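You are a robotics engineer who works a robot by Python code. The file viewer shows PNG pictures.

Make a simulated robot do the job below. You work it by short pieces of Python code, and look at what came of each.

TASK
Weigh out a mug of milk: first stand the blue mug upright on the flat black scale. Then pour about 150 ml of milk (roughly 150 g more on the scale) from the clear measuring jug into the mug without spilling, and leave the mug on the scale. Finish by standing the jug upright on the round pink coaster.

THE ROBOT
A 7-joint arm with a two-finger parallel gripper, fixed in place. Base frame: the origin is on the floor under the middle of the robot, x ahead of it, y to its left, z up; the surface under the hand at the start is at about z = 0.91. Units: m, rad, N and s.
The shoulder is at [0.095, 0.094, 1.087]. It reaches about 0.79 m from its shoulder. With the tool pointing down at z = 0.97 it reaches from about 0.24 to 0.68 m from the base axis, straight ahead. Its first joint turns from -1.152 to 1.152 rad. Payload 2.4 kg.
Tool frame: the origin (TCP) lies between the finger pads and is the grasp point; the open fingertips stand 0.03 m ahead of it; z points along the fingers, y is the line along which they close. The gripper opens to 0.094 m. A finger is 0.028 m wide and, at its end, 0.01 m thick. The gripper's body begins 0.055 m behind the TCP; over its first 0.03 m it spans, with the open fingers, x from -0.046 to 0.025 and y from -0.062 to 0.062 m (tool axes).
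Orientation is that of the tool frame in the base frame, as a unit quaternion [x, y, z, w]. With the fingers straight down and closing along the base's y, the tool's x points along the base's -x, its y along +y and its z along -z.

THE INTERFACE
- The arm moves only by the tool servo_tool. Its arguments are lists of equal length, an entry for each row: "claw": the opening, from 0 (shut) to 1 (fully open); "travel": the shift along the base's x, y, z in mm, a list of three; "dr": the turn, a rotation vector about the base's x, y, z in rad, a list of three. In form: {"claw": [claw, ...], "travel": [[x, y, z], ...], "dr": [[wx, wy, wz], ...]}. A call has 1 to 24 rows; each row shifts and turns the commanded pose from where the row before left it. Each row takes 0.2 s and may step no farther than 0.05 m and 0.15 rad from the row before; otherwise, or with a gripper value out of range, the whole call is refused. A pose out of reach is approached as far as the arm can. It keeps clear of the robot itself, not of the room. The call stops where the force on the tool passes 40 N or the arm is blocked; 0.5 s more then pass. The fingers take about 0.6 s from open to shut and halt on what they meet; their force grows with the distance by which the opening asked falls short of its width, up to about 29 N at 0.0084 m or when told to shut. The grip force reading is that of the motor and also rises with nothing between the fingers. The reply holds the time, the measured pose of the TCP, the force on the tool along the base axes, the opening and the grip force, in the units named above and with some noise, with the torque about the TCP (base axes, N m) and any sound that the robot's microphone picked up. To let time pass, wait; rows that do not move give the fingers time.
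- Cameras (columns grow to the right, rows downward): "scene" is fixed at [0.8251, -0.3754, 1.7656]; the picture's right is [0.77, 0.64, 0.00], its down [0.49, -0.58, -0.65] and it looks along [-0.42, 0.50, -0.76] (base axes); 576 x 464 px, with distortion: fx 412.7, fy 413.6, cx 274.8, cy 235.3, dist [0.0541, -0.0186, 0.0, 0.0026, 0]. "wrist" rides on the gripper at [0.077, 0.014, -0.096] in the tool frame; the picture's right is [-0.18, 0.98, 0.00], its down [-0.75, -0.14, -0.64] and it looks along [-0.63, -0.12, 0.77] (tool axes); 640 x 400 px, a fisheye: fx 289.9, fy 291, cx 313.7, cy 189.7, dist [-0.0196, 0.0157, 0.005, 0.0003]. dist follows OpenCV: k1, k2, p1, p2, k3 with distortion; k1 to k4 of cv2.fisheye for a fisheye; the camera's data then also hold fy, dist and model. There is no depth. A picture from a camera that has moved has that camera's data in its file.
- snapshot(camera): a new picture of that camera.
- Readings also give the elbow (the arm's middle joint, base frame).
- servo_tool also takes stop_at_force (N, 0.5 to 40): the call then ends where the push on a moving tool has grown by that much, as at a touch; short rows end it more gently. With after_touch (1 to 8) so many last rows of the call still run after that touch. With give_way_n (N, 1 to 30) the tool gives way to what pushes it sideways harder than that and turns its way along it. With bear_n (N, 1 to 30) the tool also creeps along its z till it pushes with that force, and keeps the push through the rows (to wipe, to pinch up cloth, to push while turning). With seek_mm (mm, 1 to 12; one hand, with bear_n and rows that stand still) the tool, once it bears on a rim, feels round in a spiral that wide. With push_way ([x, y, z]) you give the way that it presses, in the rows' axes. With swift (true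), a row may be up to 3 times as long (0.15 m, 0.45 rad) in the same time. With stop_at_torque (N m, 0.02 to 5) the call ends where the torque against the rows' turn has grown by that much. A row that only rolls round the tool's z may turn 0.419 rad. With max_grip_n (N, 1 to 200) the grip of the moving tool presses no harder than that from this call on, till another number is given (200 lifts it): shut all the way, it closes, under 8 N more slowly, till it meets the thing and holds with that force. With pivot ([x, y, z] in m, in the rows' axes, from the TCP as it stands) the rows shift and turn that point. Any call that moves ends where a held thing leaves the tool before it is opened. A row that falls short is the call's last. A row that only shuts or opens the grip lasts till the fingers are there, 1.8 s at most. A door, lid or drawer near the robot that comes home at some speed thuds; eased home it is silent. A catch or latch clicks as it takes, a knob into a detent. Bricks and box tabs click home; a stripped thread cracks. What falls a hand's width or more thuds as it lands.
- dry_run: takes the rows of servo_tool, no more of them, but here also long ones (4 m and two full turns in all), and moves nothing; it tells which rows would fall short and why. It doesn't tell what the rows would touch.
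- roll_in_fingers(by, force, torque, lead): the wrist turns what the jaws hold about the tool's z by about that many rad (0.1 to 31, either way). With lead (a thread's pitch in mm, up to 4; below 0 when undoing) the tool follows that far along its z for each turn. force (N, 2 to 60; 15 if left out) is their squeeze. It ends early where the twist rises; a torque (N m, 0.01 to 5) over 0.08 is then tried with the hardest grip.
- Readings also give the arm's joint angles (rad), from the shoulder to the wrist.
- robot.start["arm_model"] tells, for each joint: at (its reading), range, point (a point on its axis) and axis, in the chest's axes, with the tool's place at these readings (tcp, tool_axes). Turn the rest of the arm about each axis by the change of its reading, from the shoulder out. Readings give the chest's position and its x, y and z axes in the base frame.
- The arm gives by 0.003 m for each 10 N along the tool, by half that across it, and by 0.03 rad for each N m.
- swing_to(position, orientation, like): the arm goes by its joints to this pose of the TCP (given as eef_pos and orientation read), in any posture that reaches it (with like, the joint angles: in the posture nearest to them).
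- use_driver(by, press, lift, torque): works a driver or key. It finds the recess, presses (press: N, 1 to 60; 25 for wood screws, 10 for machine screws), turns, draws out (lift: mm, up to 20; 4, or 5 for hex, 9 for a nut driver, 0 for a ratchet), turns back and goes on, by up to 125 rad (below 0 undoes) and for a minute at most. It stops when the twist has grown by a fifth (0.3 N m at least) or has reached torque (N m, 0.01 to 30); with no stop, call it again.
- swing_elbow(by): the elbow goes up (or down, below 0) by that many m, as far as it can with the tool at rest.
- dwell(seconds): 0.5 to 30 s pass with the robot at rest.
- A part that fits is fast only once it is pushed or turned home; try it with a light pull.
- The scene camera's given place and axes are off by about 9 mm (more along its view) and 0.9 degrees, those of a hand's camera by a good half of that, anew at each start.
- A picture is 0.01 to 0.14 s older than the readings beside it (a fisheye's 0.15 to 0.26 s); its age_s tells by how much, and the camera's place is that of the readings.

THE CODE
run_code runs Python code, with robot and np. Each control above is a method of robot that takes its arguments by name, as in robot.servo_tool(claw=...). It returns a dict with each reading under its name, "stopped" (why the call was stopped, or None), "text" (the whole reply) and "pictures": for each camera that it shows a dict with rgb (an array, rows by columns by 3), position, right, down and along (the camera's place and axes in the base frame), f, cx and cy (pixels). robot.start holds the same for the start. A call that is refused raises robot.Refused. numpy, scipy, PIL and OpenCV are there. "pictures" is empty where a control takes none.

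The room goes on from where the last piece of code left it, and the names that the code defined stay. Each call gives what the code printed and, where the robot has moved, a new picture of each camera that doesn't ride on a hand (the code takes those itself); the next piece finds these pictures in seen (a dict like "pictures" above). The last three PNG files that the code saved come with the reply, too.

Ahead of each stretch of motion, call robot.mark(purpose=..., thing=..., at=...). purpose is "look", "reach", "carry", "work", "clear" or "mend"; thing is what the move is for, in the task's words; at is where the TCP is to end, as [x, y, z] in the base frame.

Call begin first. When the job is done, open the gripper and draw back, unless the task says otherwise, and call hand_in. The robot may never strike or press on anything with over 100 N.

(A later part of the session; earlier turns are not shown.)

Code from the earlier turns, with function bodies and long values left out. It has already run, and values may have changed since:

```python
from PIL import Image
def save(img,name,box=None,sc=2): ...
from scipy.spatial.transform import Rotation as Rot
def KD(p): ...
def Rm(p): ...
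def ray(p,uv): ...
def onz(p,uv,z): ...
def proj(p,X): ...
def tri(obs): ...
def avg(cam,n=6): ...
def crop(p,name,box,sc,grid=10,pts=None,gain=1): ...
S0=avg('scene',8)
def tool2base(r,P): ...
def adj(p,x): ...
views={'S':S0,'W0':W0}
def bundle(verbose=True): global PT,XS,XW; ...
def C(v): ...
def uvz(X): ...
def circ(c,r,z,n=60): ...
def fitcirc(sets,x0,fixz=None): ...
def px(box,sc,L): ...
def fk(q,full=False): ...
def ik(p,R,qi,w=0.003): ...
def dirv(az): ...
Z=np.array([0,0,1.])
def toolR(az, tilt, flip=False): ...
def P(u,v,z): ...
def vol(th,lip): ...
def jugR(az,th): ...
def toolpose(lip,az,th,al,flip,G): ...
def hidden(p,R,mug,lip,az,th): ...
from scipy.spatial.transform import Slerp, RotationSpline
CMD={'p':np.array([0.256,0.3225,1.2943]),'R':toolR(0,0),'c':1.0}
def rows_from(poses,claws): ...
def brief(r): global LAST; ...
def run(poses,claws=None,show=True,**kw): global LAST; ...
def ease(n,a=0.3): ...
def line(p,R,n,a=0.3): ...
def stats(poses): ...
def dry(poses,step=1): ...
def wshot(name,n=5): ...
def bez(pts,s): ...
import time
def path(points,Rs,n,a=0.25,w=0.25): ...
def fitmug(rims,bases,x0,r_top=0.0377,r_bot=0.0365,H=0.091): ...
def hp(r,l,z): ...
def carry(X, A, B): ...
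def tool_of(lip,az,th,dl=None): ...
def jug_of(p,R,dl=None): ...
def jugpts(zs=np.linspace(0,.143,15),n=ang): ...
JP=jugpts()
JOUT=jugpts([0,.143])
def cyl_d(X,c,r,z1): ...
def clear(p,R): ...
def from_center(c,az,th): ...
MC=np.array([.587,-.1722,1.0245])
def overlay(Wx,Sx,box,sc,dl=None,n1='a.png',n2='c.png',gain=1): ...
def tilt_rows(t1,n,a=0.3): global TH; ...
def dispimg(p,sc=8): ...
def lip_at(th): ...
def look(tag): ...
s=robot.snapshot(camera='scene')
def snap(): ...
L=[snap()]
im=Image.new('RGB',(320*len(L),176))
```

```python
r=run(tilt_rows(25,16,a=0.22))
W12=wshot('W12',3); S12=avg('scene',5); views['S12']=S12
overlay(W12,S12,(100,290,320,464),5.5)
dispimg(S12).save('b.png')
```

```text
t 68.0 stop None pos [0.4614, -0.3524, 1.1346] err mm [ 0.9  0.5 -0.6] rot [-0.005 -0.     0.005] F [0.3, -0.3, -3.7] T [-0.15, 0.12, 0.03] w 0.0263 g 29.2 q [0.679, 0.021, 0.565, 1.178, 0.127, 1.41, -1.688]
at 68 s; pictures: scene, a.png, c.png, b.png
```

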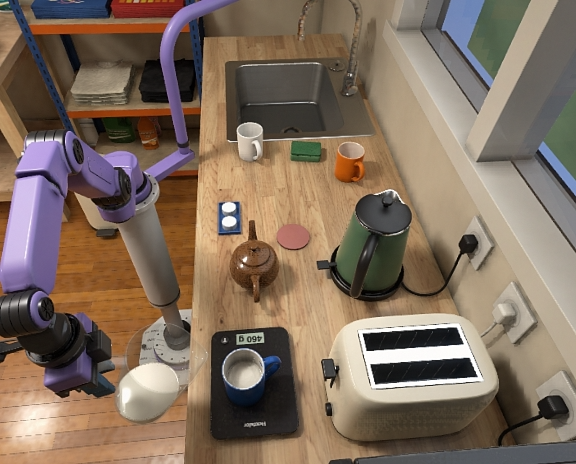

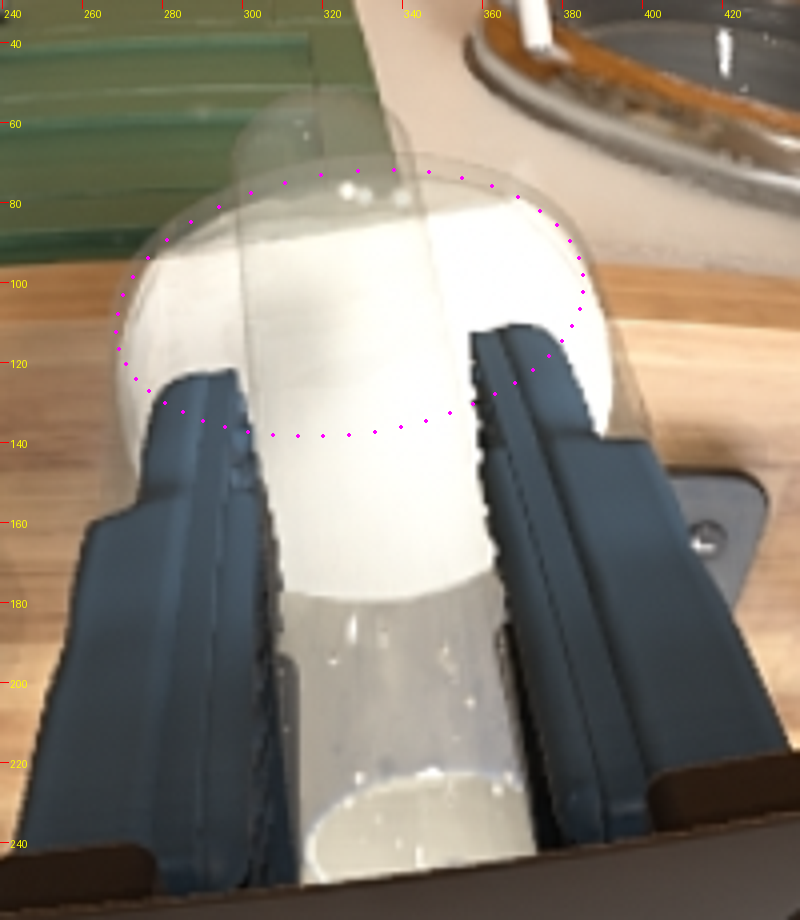

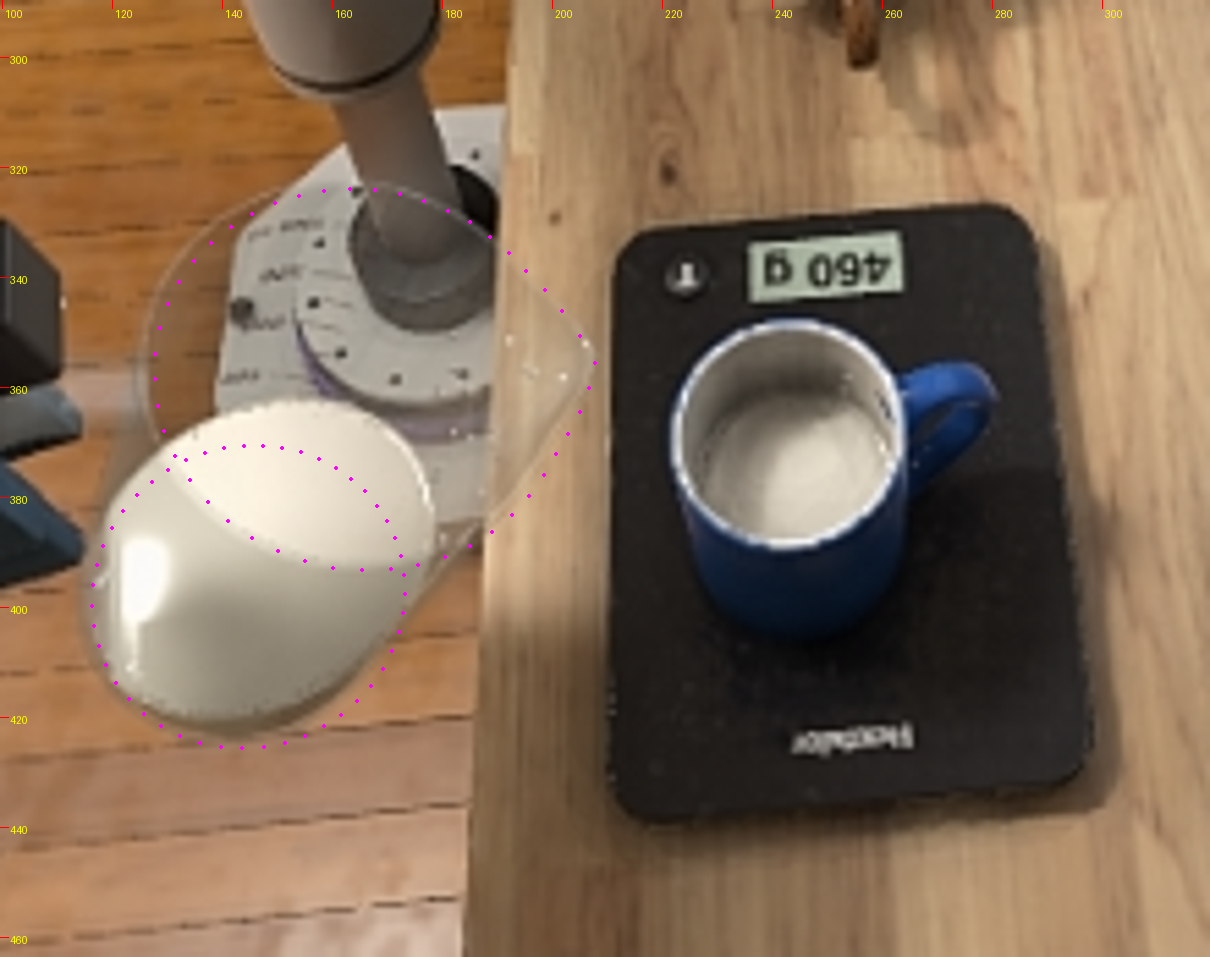

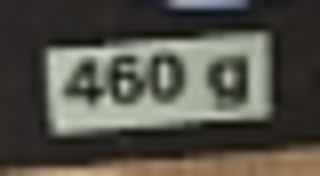

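```python
DEL=5.0
CO=np.array([.409,.2097,.9165]); FAZ=-45
o,Rj=jug_of(CMD['p'],CMD['R']); print(o)
way=[(CMD['p'],CMD['R']),from_center((.475,-.225,1.07),42,10),from_center((.455,-.07,1.095),14,4),from_center((.425,.11,1.09),-20,2),from_center((.410,.203,1.03),-41,0),from_center(CO+[0,0,.028],FAZ,0)]
segd=path([a for a,b in way],[b for a,b in way],24,a=0.2,w=0.3); stats(segd)
q=np.array(LAST['joint angles'])
for p,R in segd:
    q,e=ik(p,R,q); print(np.round(p,3),np.round(q,2),round(e,4),{k:round(float(v),3) for k,v in clear(p,R).items() if k!='white'})
dry(segd[1::2]+[from_center(CO,FAZ,0)])
```

```text
[ 0.4842 -0.319   1.0124]
24 rows; max step 44.3 max turn 0.117
[ 0.46  -0.352  1.136] [ 0.68  0.02  0.56  1.18  0.14  1.41 -1.68] 0.0 {'mug': 0.067, 'teapot': 0.24, 'kettle': 0.38, 'floor': 0.06}
[ 0.457 -0.347  1.14 ] [ 0.68  0.03  0.53  1.22  0.16  1.4  -1.68] 0.0 {'mug': 0.066, 'teapot': 0.238, 'kettle': 0.376, 'floor': 0.066}
[ 0.449 -0.334  1.15 ] [ 0.68  0.04  0.47  1.29  0.21  1.39 -1.66] 0.0 {'mug': 0.064, 'teapot': 0.23, 'kettle': 0.366, 'floor': 0.081}
[ 0.437 -0.312  1.163] [ 0.69  0.05  0.37  1.41  0.3   1.37 -1.64] 0.0 {'mug': 0.058, 'teapot': 0.214, 'kettle': 0.352, 'floor': 0.103}
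[ 0.425 -0.284  1.175] [ 0.68  0.07  0.25  1.55  0.39  1.33 -1.6 ] 0.0 {'mug': 0.051, 'teapot': 0.189, 'kettle': 0.337, 'floor': 0.124}
[ 0.413 -0.252  1.181] [ 0.66  0.08  0.12  1.71  0.46  1.27 -1.55] 0.0 {'mug': 0.054, 'teapot': 0.16, 'kettle': 0.321, 'floor': 0.138}
[ 0.403 -0.216  1.186] [ 0.62  0.1  -0.01  1.87  0.5   1.2  -1.46] 0.0 {'mug': 0.062, 'teapot': 0.132, 'kettle': 0.297, 'floor': 0.148}
[ 0.393 -0.178  1.19 ] [ 0.55  0.12 -0.15  2.    0.5   1.13 -1.32] 0.0 {'mug': 0.072, 'teapot': 0.105, 'kettle': 0.271, 'floor': 0.154}
[ 0.383 -0.139  1.193] [ 0.44  0.15 -0.29  2.11  0.47  1.07 -1.14] 0.0 {'mug': 0.084, 'teapot': 0.081, 'kettle': 0.245, 'floor': 0.158}
[ 0.376 -0.1    1.194] [ 0.31  0.19 -0.41  2.19  0.41  1.02 -0.92] 0.0 {'mug': 0.099, 'teapot': 0.063, 'kettle': 0.22, 'floor': 0.16}
[ 0.369 -0.061  1.194] [ 0.14  0.26 -0.5   2.25  0.32  0.98 -0.69] 0.0 {'mug': 0.117, 'teapot': 0.055, 'kettle': 0.196, 'floor': 0.16}
[ 0.362 -0.022  1.193] [-0.06  0.34 -0.56  2.28  0.21  0.95 -0.43] 0.0 {'mug': 0.139, 'teapot': 0.053, 'kettle': 0.173, 'floor': 0.159}
[0.355 0.017 1.192] [-0.29  0.44 -0.59  2.3   0.08  0.92 -0.16] 0.0 {'mug': 0.164, 'teapot': 0.052, 'kettle': 0.151, 'floor': 0.159}
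[0.35  0.057 1.191] [-0.53  0.52 -0.56  2.3  -0.08  0.89  0.16] 0.0001 {'mug': 0.19, 'teapot': 0.051, 'kettle': 0.132, 'floor': 0.158}
[0.346 0.095 1.189] [-0.75  0.59 -0.5   2.27 -0.25  0.89  0.49] 0.0001 {'mug': 0.216, 'teapot': 0.05, 'kettle': 0.115, 'floor': 0.158}
[0.343 0.133 1.187] [-0.94  0.61 -0.4   2.23 -0.4   0.92  0.84] 0.0001 {'mug': 0.241, 'teapot': 0.049, 'kettle': 0.101, 'floor': 0.157}
[0.343 0.171 1.181] [-1.09  0.61 -0.27  2.16 -0.53  0.97  1.16] 0.0 {'mug': 0.266, 'teapot': 0.044, 'kettle': 0.089, 'floor': 0.152}
[0.342 0.213 1.165] [-1.1   0.43 -0.14  2.11 -0.61  1.05  1.5 ] 0.0 {'mug': 0.293, 'teapot': 0.031, 'kettle': 0.079, 'floor': 0.138}
[0.342 0.247 1.143] [-1.1   0.32 -0.    2.06 -0.65  1.1   1.74] 0.0 {'mug': 0.316, 'teapot': 0.023, 'kettle': 0.075, 'floor': 0.118}
[0.342 0.264 1.117] [-1.1   0.27  0.1   2.05 -0.66  1.09  1.9 ] 0.0 {'mug': 0.327, 'teapot': 0.031, 'kettle': 0.075, 'floor': 0.092}
[0.343 0.271 1.081] [-1.1   0.26  0.19  2.08 -0.7   1.01  2.02] 0.0 {'mug': 0.329, 'teapot': 0.033, 'kettle': 0.072, 'floor': 0.056}
[0.345 0.273 1.052] [-1.1   0.26  0.27  2.11 -0.74  0.94  2.11] 0.0 {'mug': 0.326, 'teapot': 0.033, 'kettle': 0.072, 'floor': 0.027}
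[0.345 0.274 1.04 ] [-1.09  0.25  0.3   2.12 -0.76  0.91  2.16] 0.0 {'mug': 0.323, 'teapot': 0.032, 'kettle': 0.072, 'floor': 0.014}
[0.345 0.274 1.038] [-1.09  0.25  0.31  2.12 -0.76  0.91  2.16] 0.0 {'mug': 0.323, 'teapot': 0.032, 'kettle': 0.072, 'floor': 0.012}
every row is in reach
at 68 s; pictures: scene
```

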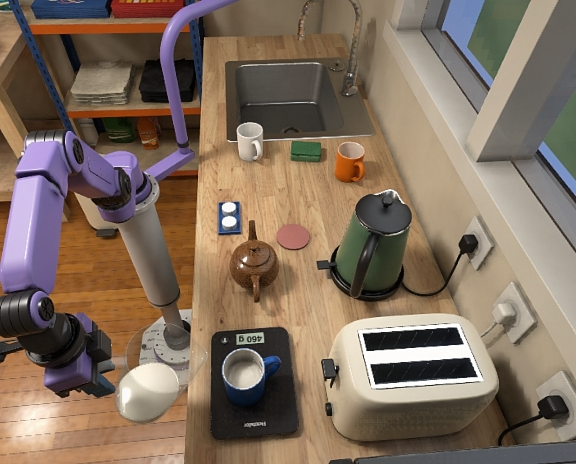

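```python
print('knob',*tri([(C('S'),(253.4,247.8)),(C('W6'),(568,184.5)),(C('W5'),(460,37))]))
print('spout tip',*tri([(C('S'),(251.4,220)),(C('W6'),(502,180)),(C('W5'),(529,34)),(C('W0'),(201,129.5))]))
HB=np.array([[-.092+dx,dy,z] for dx in(-.007,.007) for dy in(-.013,.013) for z in np.linspace(.025,.14,8)])
def surf(a,b,n=5): return np.array(np.meshgrid(*[np.linspace(a[i],b[i],n) for i in range(3)])).reshape(3,-1).T
HP2=np.concatenate([surf(*b) for b in [((-.014,-.045,-.055),(.014,.045,.03)),((-.025,-.062,-.11),(.025,.062,-.055)),((-.048,-.022,-.125),(0,.022,-.075)),((-.04,-.04,-.24),(.04,.04,-.11)),((.06,-.003,-.125),(.1,.031,-.085))]])
def clear2(p,R):
    o,Rj=jug_of(p,R); X=np.r_[o+np.r_[JP,HB]@Rj.T,p+HP2@R.T]
    tp=min((np.linalg.norm(X-[.41,.052,.968],axis=1)-.066).min(),cyl_d(X,(.41,.052),.012,1.045),(np.linalg.norm(X-[.346,.118,1.005],axis=1)-.012).min())
    lev=np.linalg.norm(X[:,None]-np.array([[.518,.161,.95],[.536,.143,.95],[.527,.152,.95],[.545,.17,.95]])[None],axis=2).min()
    kt=min(cyl_d(X,(.6175,.2386),.075,1.13),cyl_d(X,(.6175,.2386),.09,.94))
    return dict(mug=cyl_d(X,MC,.0395,1.0255),teapot=tp,lever=lev,kettle=kt)
for az in(120,128,135,142,150,-45): print(az,{k:round(float(v),3) for k,v in clear2(*from_center(CO,az,0)).items()})
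FAZ=135
way=[(CMD['p'],CMD['R']),from_center((.465,-.225,1.075),68,10),from_center((.435,-.07,1.10),93,4),from_center((.413,.11,1.10),121,2),from_center((.409,.203,1.055),134,0),from_center(CO+[0,0,.028],FAZ,0)]
segd=path([a for a,b in way],[b for a,b in way],24,a=0.22,w=0.3); stats(segd)
q=np.array(LAST['joint angles'])
for p,R in segd:
    q,e=ik(p,R,q); print(np.round(p,3),np.round(q,2),round(e,4),{k:round(float(v),3) for k,v in clear2(p,R).items()})
dry(segd[1::2]+[from_center(CO,FAZ,0)])
```

```text
knob [0.4185 0.0461 1.0317] [array([-0. , -0.3]), array([ 0.7, -0.5]), array([ 0.6, -0.6])]
spout tip [0.3449 0.1198 1.0073] [array([-0.1,  0.8]), array([-0.4,  0.6]), array([0.9, 0.8]), array([0.4, 0.1])]
120 {'mug': 0.142, 'teapot': -0.008, 'lever': 0.038, 'kettle': 0.06}
128 {'mug': 0.145, 'teapot': -0.002, 'lever': 0.035, 'kettle': 0.045}
135 {'mug': 0.155, 'teapot': 0.006, 'lever': 0.033, 'kettle': 0.031}
142 {'mug': 0.172, 'teapot': 0.014, 'lever': 0.024, 'kettle': 0.014}
150 {'mug': 0.198, 'teapot': 0.026, 'lever': 0.021, 'kettle': -0.008}
-45 {'mug': 0.319, 'teapot': 0.039, 'lever': 0.068, 'kettle': 0.07}
24 rows; max step 43.1 max turn 0.109
[ 0.46  -0.352  1.136] [ 0.68  0.02  0.56  1.18  0.13  1.41 -1.69] 0.0 {'mug': 0.067, 'teapot': 0.253, 'lever': 0.393, 'kettle': 0.385}
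[ 0.458 -0.349  1.14 ] [ 0.69  0.02  0.55  1.18  0.15  1.43 -1.71] 0.0 {'mug': 0.067, 'teapot': 0.25, 'lever': 0.392, 'kettle': 0.381}
[ 0.453 -0.342  1.149] [ 0.7   0.02  0.53  1.2   0.19  1.45 -1.75] 0.0 {'mug': 0.068, 'teapot': 0.243, 'lever': 0.389, 'kettle': 0.372}
[ 0.446 -0.328  1.162] [ 0.71  0.02  0.49  1.23  0.26  1.5  -1.82] 0.0 {'mug': 0.066, 'teapot': 0.229, 'lever': 0.383, 'kettle': 0.357}
[ 0.439 -0.308  1.176] [ 0.73  0.01  0.44  1.26  0.33  1.55 -1.89] 0.0 {'mug': 0.061, 'teapot': 0.206, 'lever': 0.364, 'kettle': 0.34}
[ 0.438 -0.285  1.184] [ 0.73 -0.01  0.41  1.3   0.39  1.59 -1.96] 0.0 {'mug': 0.064, 'teapot': 0.181, 'lever': 0.339, 'kettle': 0.322}
[ 0.438 -0.257  1.19 ] [ 0.72 -0.03  0.38  1.34  0.42  1.62 -2.01] 0.0 {'mug': 0.072, 'teapot': 0.155, 'lever': 0.313, 'kettle': 0.302}
[ 0.438 -0.226  1.195] [ 0.69 -0.06  0.35  1.38  0.44  1.64 -2.05] 0.0 {'mug': 0.084, 'teapot': 0.129, 'lever': 0.287, 'kettle': 0.282}
[ 0.439 -0.192  1.198] [ 0.66 -0.1   0.32  1.42  0.44  1.65 -2.09] 0.0 {'mug': 0.1, 'teapot': 0.106, 'lever': 0.263, 'kettle': 0.258}
[ 0.439 -0.159  1.199] [ 0.62 -0.14  0.29  1.45  0.44  1.66 -2.11] 0.0 {'mug': 0.118, 'teapot': 0.086, 'lever': 0.241, 'kettle': 0.233}
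[ 0.44  -0.126  1.199] [ 0.58 -0.17  0.27  1.48  0.43  1.66 -2.13] 0.0 {'mug': 0.139, 'teapot': 0.063, 'lever': 0.222, 'kettle': 0.21}
[ 0.443 -0.092  1.199] [ 0.54 -0.21  0.26  1.5   0.43  1.66 -2.14] 0.0 {'mug': 0.15, 'teapot': 0.052, 'lever': 0.204, 'kettle': 0.186}
[ 0.447 -0.058  1.198] [ 0.49 -0.25  0.26  1.5   0.44  1.66 -2.14] 0.0 {'mug': 0.163, 'teapot': 0.053, 'lever': 0.19, 'kettle': 0.164}
[ 0.451 -0.023  1.198] [ 0.44 -0.28  0.27  1.49  0.44  1.66 -2.14] 0.0 {'mug': 0.18, 'teapot': 0.062, 'lever': 0.178, 'kettle': 0.144}
[0.455 0.011 1.197] [ 0.39 -0.32  0.29  1.47  0.45  1.67 -2.14] 0.0 {'mug': 0.202, 'teapot': 0.057, 'lever': 0.169, 'kettle': 0.126}
[0.459 0.046 1.195] [ 0.34 -0.35  0.33  1.43  0.46  1.69 -2.14] 0.0 {'mug': 0.208, 'teapot': 0.056, 'lever': 0.163, 'kettle': 0.111}
[0.464 0.087 1.185] [ 0.28 -0.38  0.38  1.39  0.47  1.67 -2.15] 0.0 {'mug': 0.212, 'teapot': 0.064, 'lever': 0.152, 'kettle': 0.096}
[0.47  0.124 1.166] [ 0.22 -0.4   0.45  1.37  0.48  1.64 -2.16] 0.0 {'mug': 0.216, 'teapot': 0.071, 'lever': 0.138, 'kettle': 0.068}
[0.472 0.139 1.143] [ 0.21 -0.42  0.49  1.38  0.48  1.6  -2.2 ] 0.0 {'mug': 0.211, 'teapot': 0.061, 'lever': 0.121, 'kettle': 0.056}
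[0.472 0.143 1.109] [ 0.21 -0.44  0.53  1.44  0.48  1.51 -2.25] 0.0 {'mug': 0.195, 'teapot': 0.049, 'lever': 0.096, 'kettle': 0.036}
[0.473 0.145 1.074] [ 0.22 -0.45  0.58  1.5   0.49  1.41 -2.29] 0.0 {'mug': 0.179, 'teapot': 0.035, 'lever': 0.065, 'kettle': 0.031}
[0.473 0.146 1.05 ] [ 0.22 -0.46  0.62  1.53  0.5   1.35 -2.32] 0.0 {'mug': 0.169, 'teapot': 0.02, 'lever': 0.045, 'kettle': 0.031}
[0.473 0.146 1.039] [ 0.22 -0.46  0.64  1.54  0.5   1.32 -2.34] 0.0 {'mug': 0.164, 'teapot': 0.015, 'lever': 0.038, 'kettle': 0.031}
[0.473 0.146 1.038] [ 0.22 -0.46  0.64  1.55  0.5   1.32 -2.34] 0.0 {'mug': 0.164, 'teapot': 0.014, 'lever': 0.038, 'kettle': 0.031}
every row is in reach
at 68 s; pictures: scene
```

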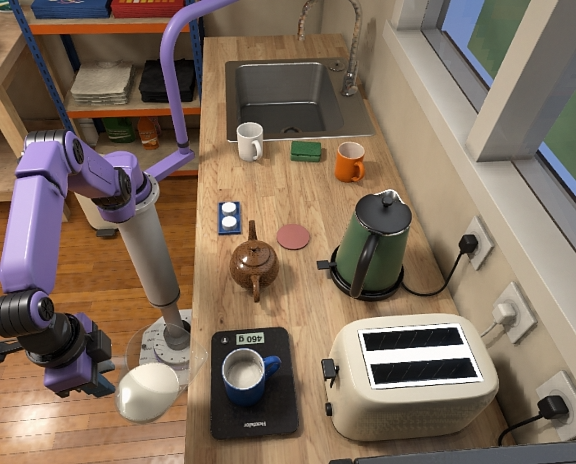

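```python
FAZ=-40
way=[(CMD['p'],CMD['R']),from_center((.51,-.255,1.08),27,9),from_center((.515,-.13,1.105),-8,3),from_center((.465,.05,1.105),-32,1),from_center((.413,.195,1.07),-39,0),from_center(CO+[0,0,.028],FAZ,0)]
segd=path([a for a,b in way],[b for a,b in way],24,a=0.18,w=0.35); stats(segd)
q=np.array(LAST['joint angles'])
for p,R in segd:
    q,e=ik(p,R,q); o,Rj=jug_of(p,R); X=uvz(o+JP@Rj.T); tz=X[(X[:,0]>.41)]
    print(np.round(p,3),np.round(q,2),round(e,4),{k:round(float(v),3) for k,v in clear2(p,R).items()},'vmax',tz[:,1].max().round(3) if len(tz) else None)
dry(segd[1::2]+[from_center(CO,FAZ,0)])
```

```text
24 rows; max step 63.3 max turn 0.142
[ 0.46  -0.353  1.136] [ 0.68  0.02  0.56  1.18  0.14  1.41 -1.68] 0.0 {'mug': 0.067, 'teapot': 0.254, 'lever': 0.394, 'kettle': 0.385} vmax 0.238
[ 0.459 -0.35   1.141] [ 0.68  0.03  0.54  1.2   0.16  1.41 -1.66] 0.0 {'mug': 0.068, 'teapot': 0.255, 'lever': 0.397, 'kettle': 0.384} vmax 0.24
[ 0.456 -0.343  1.151] [ 0.68  0.04  0.5   1.24  0.2   1.4  -1.61] 0.0 {'mug': 0.068, 'teapot': 0.255, 'lever': 0.401, 'kettle': 0.382} vmax 0.245
[ 0.452 -0.33   1.164] [ 0.68  0.07  0.43  1.31  0.28  1.37 -1.53] 0.0 {'mug': 0.063, 'teapot': 0.249, 'lever': 0.398, 'kettle': 0.379} vmax 0.252
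[ 0.448 -0.312  1.177] [ 0.66  0.09  0.34  1.41  0.35  1.32 -1.44] 0.0 {'mug': 0.054, 'teapot': 0.239, 'lever': 0.386, 'kettle': 0.375} vmax 0.259
[ 0.444 -0.292  1.185] [ 0.64  0.11  0.25  1.53  0.41  1.25 -1.35] 0.0 {'mug': 0.053, 'teapot': 0.231, 'lever': 0.374, 'kettle': 0.369} vmax 0.265
[ 0.441 -0.269  1.19 ] [ 0.6   0.13  0.15  1.66  0.44  1.16 -1.24] 0.0 {'mug': 0.057, 'teapot': 0.221, 'lever': 0.361, 'kettle': 0.357} vmax 0.272
[ 0.439 -0.239  1.195] [ 0.54  0.15  0.04  1.78  0.45  1.07 -1.1 ] 0.0 {'mug': 0.064, 'teapot': 0.207, 'lever': 0.344, 'kettle': 0.339} vmax 0.283
[ 0.437 -0.205  1.199] [ 0.45  0.18 -0.07  1.89  0.41  0.99 -0.92] 0.0 {'mug': 0.07, 'teapot': 0.191, 'lever': 0.325, 'kettle': 0.316} vmax 0.296
[ 0.435 -0.169  1.201] [ 0.33  0.22 -0.16  1.97  0.34  0.92 -0.7 ] 0.0 {'mug': 0.074, 'teapot': 0.173, 'lever': 0.303, 'kettle': 0.291} vmax 0.313
[ 0.432 -0.131  1.203] [ 0.17  0.28 -0.24  2.04  0.23  0.86 -0.45] 0.0 {'mug': 0.077, 'teapot': 0.153, 'lever': 0.281, 'kettle': 0.265} vmax 0.33
[ 0.427 -0.092  1.203] [ 0.    0.35 -0.3   2.09  0.09  0.83 -0.19] 0.0 {'mug': 0.078, 'teapot': 0.133, 'lever': 0.258, 'kettle': 0.238} vmax 0.346
[ 0.421 -0.051  1.202] [-0.19  0.42 -0.33  2.12 -0.06  0.82  0.1 ] 0.0 {'mug': 0.087, 'teapot': 0.112, 'lever': 0.233, 'kettle': 0.21} vmax 0.363
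[ 0.413 -0.007  1.202] [-0.39  0.48 -0.34  2.13 -0.21  0.84  0.4 ] 0.0 {'mug': 0.108, 'teapot': 0.089, 'lever': 0.209, 'kettle': 0.18} vmax 0.373
[0.403 0.039 1.201] [-0.58  0.51 -0.33  2.12 -0.35  0.89  0.7 ] 0.0 {'mug': 0.137, 'teapot': 0.068, 'lever': 0.188, 'kettle': 0.15} vmax 0.362
[0.393 0.085 1.2  ] [-0.75  0.52 -0.29  2.1  -0.47  0.96  0.97] 0.0 {'mug': 0.173, 'teapot': 0.061, 'lever': 0.172, 'kettle': 0.123} vmax None
[0.379 0.136 1.197] [-0.91  0.5  -0.22  2.06 -0.55  1.05  1.22] 0.0 {'mug': 0.217, 'teapot': 0.058, 'lever': 0.16, 'kettle': 0.098} vmax None
[0.36  0.196 1.187] [-1.06  0.46 -0.13  2.01 -0.6   1.13  1.47] 0.0 {'mug': 0.271, 'teapot': 0.058, 'lever': 0.148, 'kettle': 0.082} vmax None
[0.346 0.242 1.172] [-1.1   0.34 -0.04  1.98 -0.62  1.18  1.67] 0.0 {'mug': 0.313, 'teapot': 0.073, 'lever': 0.14, 'kettle': 0.081} vmax None
[0.342 0.257 1.147] [-1.1   0.29  0.02  2.01 -0.64  1.14  1.78] 0.0 {'mug': 0.324, 'teapot': 0.063, 'lever': 0.123, 'kettle': 0.08} vmax None
[0.34  0.265 1.101] [-1.1   0.27  0.11  2.1  -0.69  1.02  1.92] 0.0 {'mug': 0.328, 'teapot': 0.047, 'lever': 0.09, 'kettle': 0.078} vmax None
[0.34  0.267 1.06 ] [-1.1   0.26  0.21  2.16 -0.76  0.91  2.06] 0.0 {'mug': 0.328, 'teapot': 0.042, 'lever': 0.072, 'kettle': 0.076} vmax None
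[0.34  0.268 1.041] [-1.1   0.26  0.26  2.18 -0.8   0.86  2.12] 0.0 {'mug': 0.325, 'teapot': 0.041, 'lever': 0.07, 'kettle': 0.072} vmax None
[0.34  0.268 1.038] [-1.1   0.26  0.26  2.19 -0.81  0.85  2.13] 0.0 {'mug': 0.325, 'teapot': 0.041, 'lever': 0.07, 'kettle': 0.072} vmax None
every row is in reach
at 68 s; pictures: scene
```

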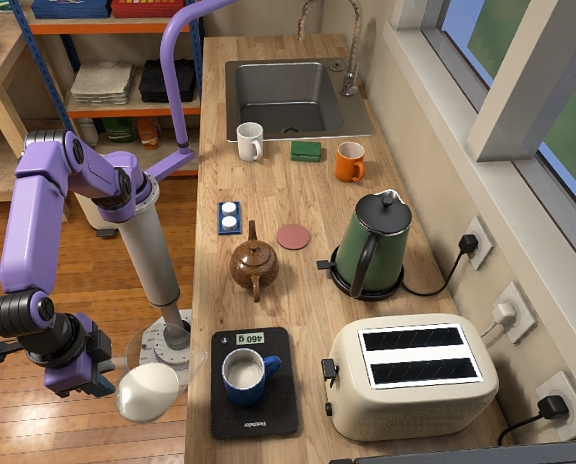

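```python
def even(points,Rs,n,a,w):
    dense=[(np.array(points[0]),Rs[0])]+path(points,Rs,600,a=0.002,w=w)
    pp=np.array([x for x,y in dense]); rr=Rot.from_matrix(np.array([y for x,y in dense]))
    ds=np.hypot(np.linalg.norm(np.diff(pp,axis=0),axis=1),0.22*(rr[1:]*rr[:-1].inv()).magnitude())+1e-9
    t=np.r_[0,np.cumsum(ds)]; t/=t[-1]; sl=Slerp(t,rr)
    return [(np.array([np.interp(s,t,pp[:,k]) for k in range(3)]),sl(min(s,1)).as_matrix()) for s in ease(n,a)]
way[-1]=from_center(CO+[0,0,.04],FAZ,0)
segd=even([a for a,b in way],[b for a,b in way],24,0.17,0.35); stats(segd)
print({k:round(float(min(clear2(p,R)[k] for p,R in segd)),3) for k in('mug','teapot','kettle','lever')})
rw_=rows_from(segd,[0]*24); assert np.linalg.norm(rw_['travel'],axis=1).max()<50 and np.linalg.norm(rw_['dr'],axis=1).max()<.15
robot.mark(purpose='carry',thing='measuring jug',at=from_center(CO,FAZ,0)[0].tolist())
r=run(segd)
time.sleep(0.4)
W13=wshot('W13',4); S13=avg('scene',6); views['S13']=S13
o,Rj=jug_of(W13['tcp'],W13['R']); X=np.r_[o+JOUT@Rj.T,circ(CO,.044,.9165,30)]
crop(W13,'a.png',(240,0,440,230),4.5,grid=20,pts=proj(C(W13),X))
crop(S13,'c.png',(240,150,350,270),9,grid=20,pts=proj(C(S13),X))
print(o,Rj[:,2])
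```

```text
24 rows; max step 44.6 max turn 0.166
{'mug': 0.053, 'teapot': 0.042, 'kettle': 0.073, 'lever': 0.071}
Traceback (most recent call last):
  File "code36", line 11, in <module>
    rw_=rows_from(segd,[0]*24); assert np.linalg.norm(rw_['travel'],axis=1).max()<50 and np.linalg.norm(rw_['dr'],axis=1).max()<.15
                                       ^^^^^^^^^^^^^^^^^^^^^^^^^^^^^^^^^^^^^^^^^^^^^^^^^^^^^^^^^^^^^^^^^^^^^^^^^^^^^^^^^^^^^^^^^^^^
AssertionError
at 68 s; pictures: none, as the robot has not moved
```

```python
def even(points,Rs,n,a,w,k=0.32):
    dense=[(np.array(points[0]),Rs[0])]+path(points,Rs,600,a=0.002,w=w)
    pp=np.array([x for x,y in dense]); rr=Rot.from_matrix(np.array([y for x,y in dense]))
    ds=np.hypot(np.linalg.norm(np.diff(pp,axis=0),axis=1),k*(rr[1:]*rr[:-1].inv()).magnitude())+1e-9
    t=np.r_[0,np.cumsum(ds)]; t/=t[-1]; sl=Slerp(t,rr)
    return [(np.array([np.interp(s,t,pp[:,k]) for k in range(3)]),sl(min(s,1)).as_matrix()) for s in ease(n,a)]
segd=even([a for a,b in way],[b for a,b in way],24,0.15,0.35); stats(segd)
rw_=rows_from(segd,[0]*24); assert np.linalg.norm(rw_['travel'],axis=1).max()<50 and np.linalg.norm(rw_['dr'],axis=1).max()<.15
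robot.mark(purpose='carry',thing='measuring jug',at=from_center(CO,FAZ,0)[0].tolist())
r=run(segd)
time.sleep(0.4)
W13=wshot('W13',4); S13=avg('scene',6); views['S13']=S13
o,Rj=jug_of(W13['tcp'],W13['R']); X=np.r_[o+JOUT@Rj.T,circ(CO,.044,.9165,30)]
crop(W13,'a.png',(240,0,440,230),4.5,grid=20,pts=proj(C(W13),X))
crop(S13,'c.png',(240,150,350,270),9,grid=20,pts=proj(C(S13),X))
print(o,Rj[:,2])
```

```text
24 rows; max step 48.8 max turn 0.139
t 73.5 stop None pos [0.338, 0.2702, 1.0502] err mm [-1.9  2.5  0.6] rot [0.006 0.005 0.008] F [0.1, 0.0, -2.9] T [0.13, 0.19, -0.01] w 0.0263 g 29.3 q [-0.89, -0.045, 0.222, 2.185, -0.742, 0.922, 2.145]
[0.4071 0.2133 0.9564] [ 0.0048 -0.0064  1.    ]
at 74 s; pictures: scene, a.png, c.png
```

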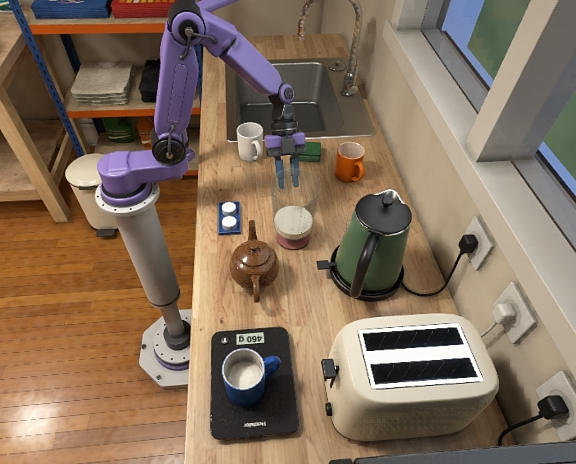

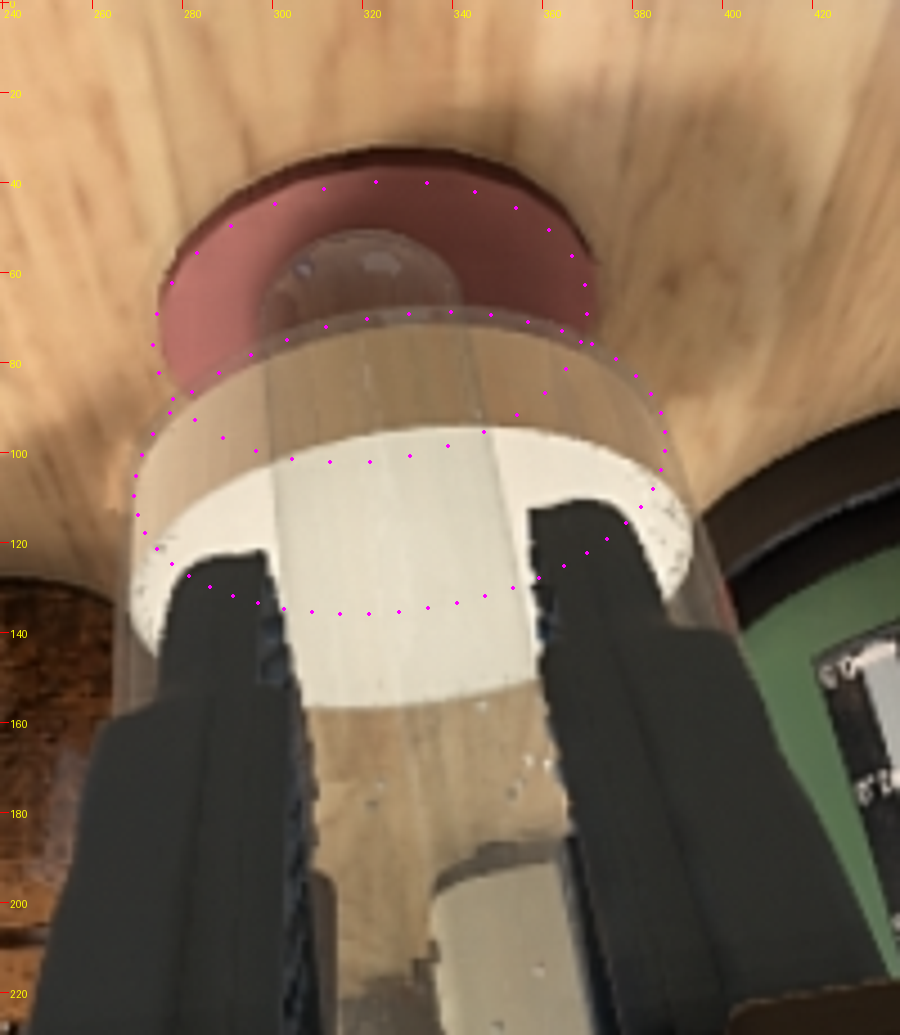

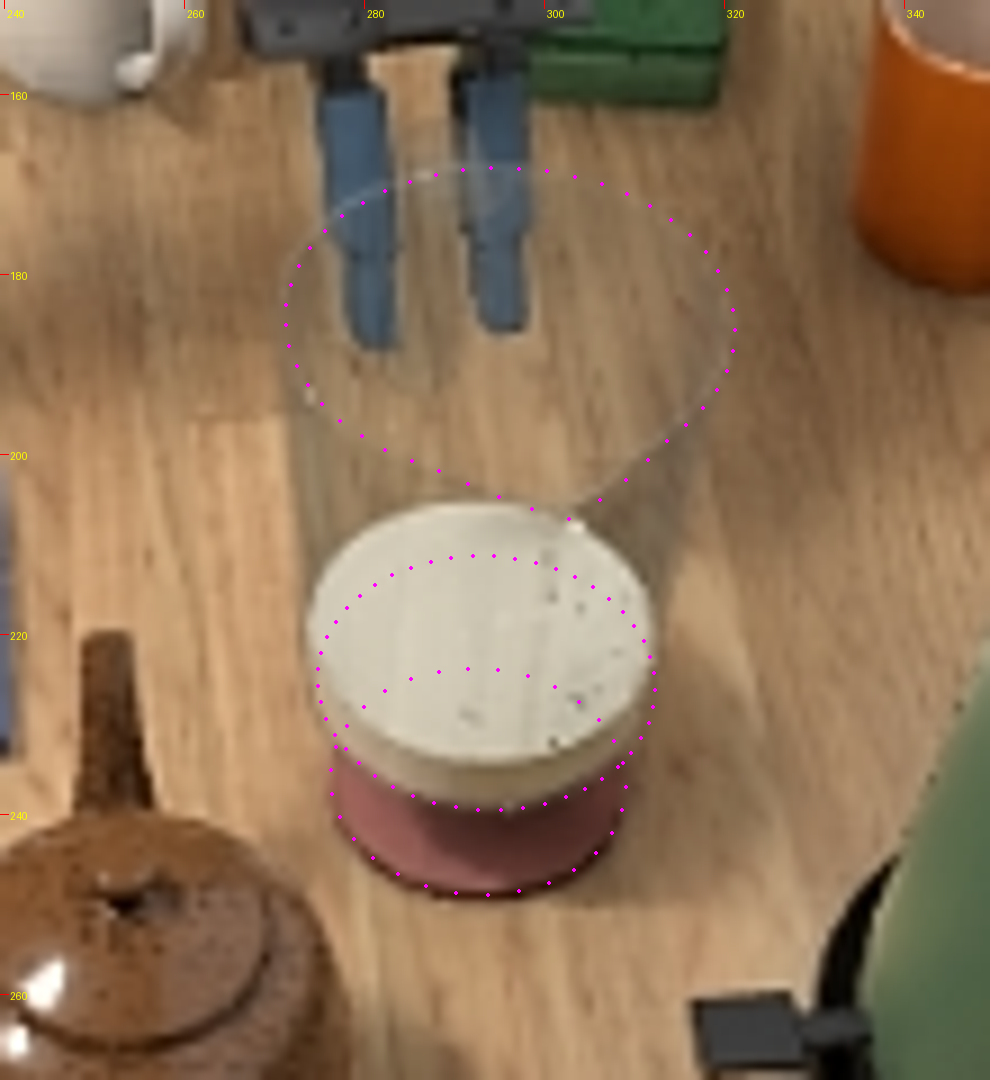

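```python
p0=CMD['p'].copy(); R_=CMD['R']
poses=[(p0+np.array([.001,-.0015,0])*min(1,(i+1)/3)+z*Z,R_) for i,z in enumerate([-.008,-.016,-.024,-.031,-.035,-.038,-.041,-.044,-.047])]
r=run(poses,stop_at_force=3.5)
W14=wshot('W14',3); S14=avg('scene',4)
o,Rj=jug_of(W14['tcp'],W14['R']); print(o); X=np.r_[o+JOUT@Rj.T,circ(CO,.044,.9165,30)]
crop(W14,'a.png',(240,0,440,230),4.5,grid=20,pts=proj(C(W14),X))
crop(S14,'c.png',(240,150,350,270),9,grid=20,pts=proj(C(S14),X))
```

```text
t 76.1 stop stopped in row 8: the force on the tool changed by as much as was asked; the commanded pose now lies on the row's line, as far along as the tool got pos [0.3406, 0.2667, 1.0115] err mm [-0.3  0.5  8.9] rot [0.006 0.007 0.005] F [-0.6, 0.1, -2.5] T [0.14, 0.22, 0.0] w 0.0263 g 29.1 q [-0.883, -0.047, 0.326, 2.229, -0.833, 0.815, 2.281]
time_s: 76.1
eef_pos: [0.3406, 0.2667, 1.0115]
orientation: [0.326, 0.903, -0.095, 0.263]
contact_force: [-0.6, 0.1, -2.5]
ft_torque: [0.14, 0.22, 0.0]
width: 0.0263
grasp_force: 29.1
joint angles: [-0.883, -0.047, 0.326, 2.229, -0.833, 0.815, 2.281]
elbow: [0.1559, 0.2002, 1.3876]
joints allow a turn about the tool's z of: [0.698, -5.236]
chest position: [-0.0001, 0.0004, 1.1196]
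chest axes: [[1.0, 0.0, 0.0], [0.0, 1.0, 0.0], [0.0, 0.0, 1.0]]
stopped in row 8: the force on the tool changed by as much as was asked; the commanded pose now lies on the row's line, as far along as the tool got
[0.4094 0.2096 0.9176]
at 76 s; pictures: scene, a.png, c.png
```

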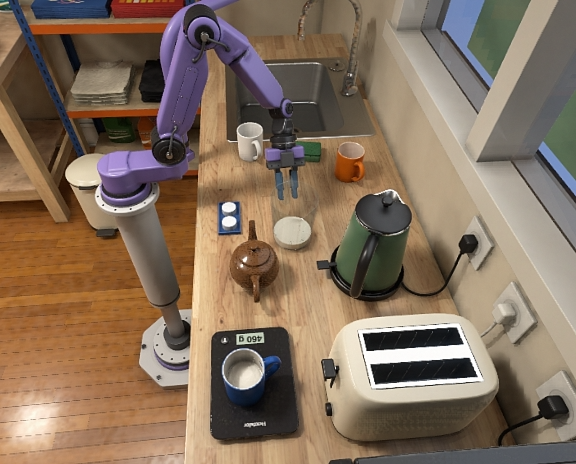

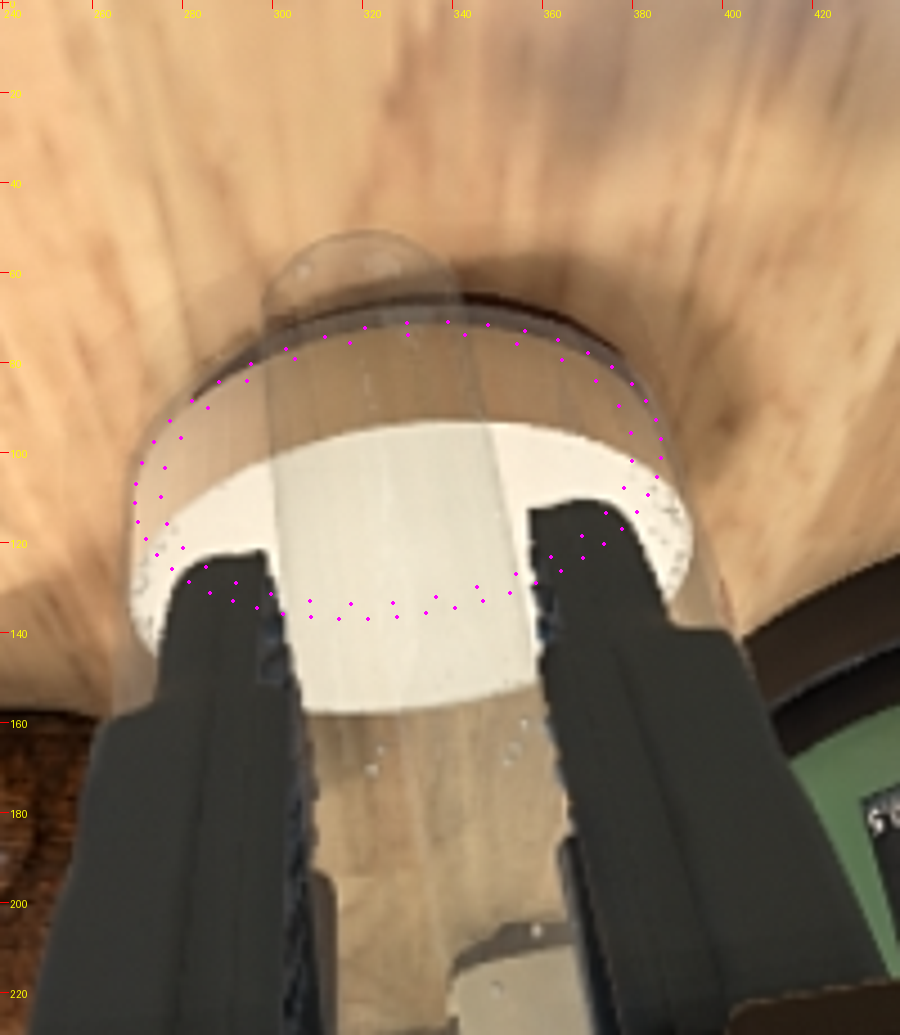

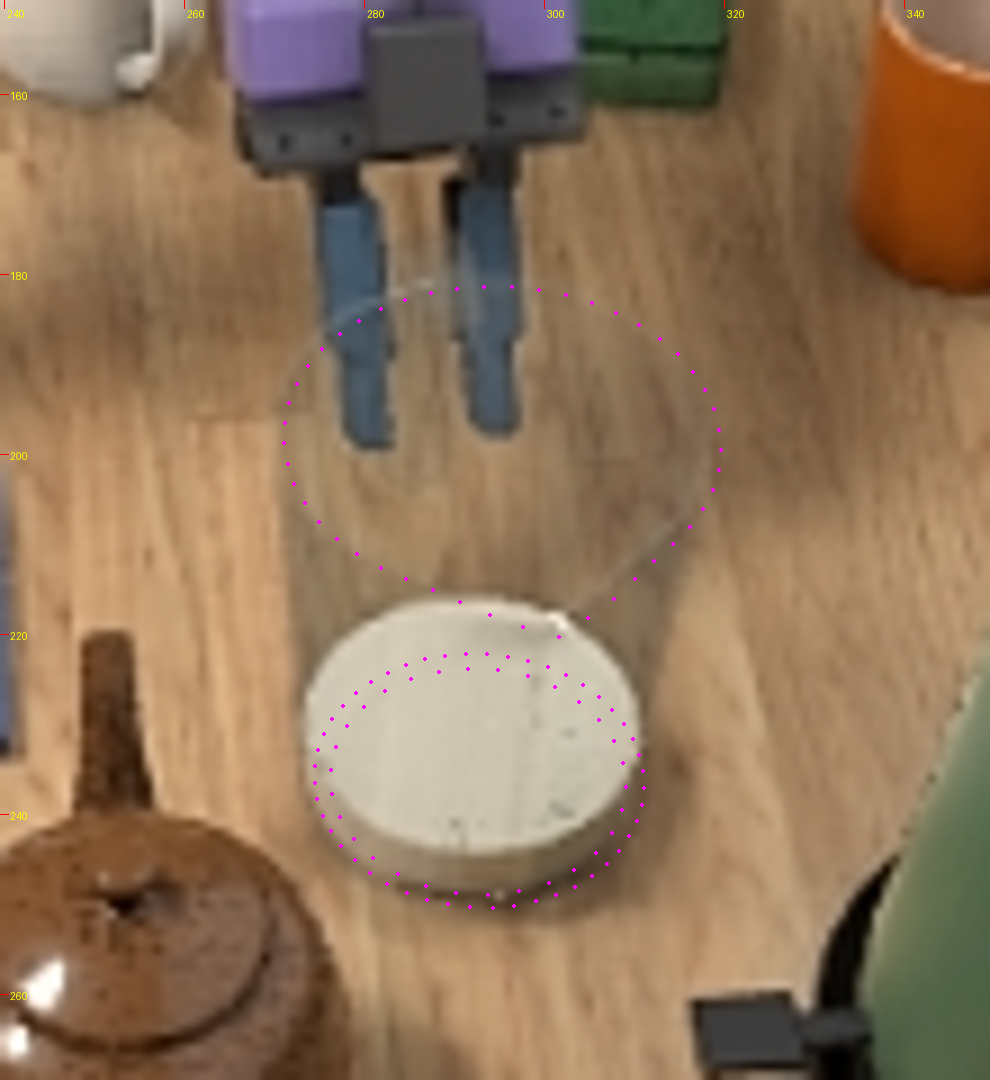

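```python
p0=CMD['p'].copy(); R_=CMD['R'].copy(); p1=p0-0.0012*Z
end=p1-0.11*R_[:,2]+0.04*Z
poses=[(p1,R_)]*5+[(bez([p1,p1-0.08*R_[:,2],end],s),R_) for s in ease(9)]
claws=[0,0.3,0.42,0.55,0.62]+list(np.linspace(.68,1,9))
stats(poses); dry(poses)
robot.mark(purpose='clear',thing='measuring jug',at=end.tolist())
r=run(poses,claws); print(r['text'])
time.sleep(1)
W15=wshot('W15',3); S15=avg('scene',6)
crop(W15,'a.png',(0,0,640,400),2,grid=0)
crop(S15,'b.png',(170,110,440,464),3.6,grid=0)
d=np.abs(S15['rgb'].astype(int)-S0['rgb']).sum(2); im=Image.fromarray(np.clip(d*2,0,255).astype(np.uint8)).resize((1152,928)).convert('RGB'); im.paste(dispimg(S15),(830,0)); im.save('c.png')
```

```text
14 rows; max step 23.7 max turn 0.0
every row is in reach
t 79.7 stop None pos [0.2949, 0.303, 1.1423] err mm [-0.3 -1.4 -0.8] rot [-0.004 -0.003  0.002] F [0.5, 0.0, -0.4] T [-0.02, 0.01, 0.03] w 0.0941 g 0.1 q [-0.949, -0.148, 0.065, 1.983, -0.581, 1.29, 2.012]
time_s: 79.7
eef_pos: [0.2949, 0.303, 1.1423]
orientation: [0.325, 0.903, -0.096, 0.265]
contact_force: [0.5, 0.0, -0.4]
ft_torque: [-0.02, 0.01, 0.03]
width: 0.0941
grasp_force: 0.1
joint angles: [-0.949, -0.148, 0.065, 1.983, -0.581, 1.29, 2.012]
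elbow: [0.0987, 0.1485, 1.4087]
joints allow a turn about the tool's z of: [1.047, -5.061]
chest position: [-0.0001, 0.0004, 1.1196]
chest axes: [[1.0, 0.0, 0.0], [0.0, 1.0, 0.0], [0.0, 0.0, 1.0]]
at 80 s; pictures: scene, a.png, b.png, c.png
```

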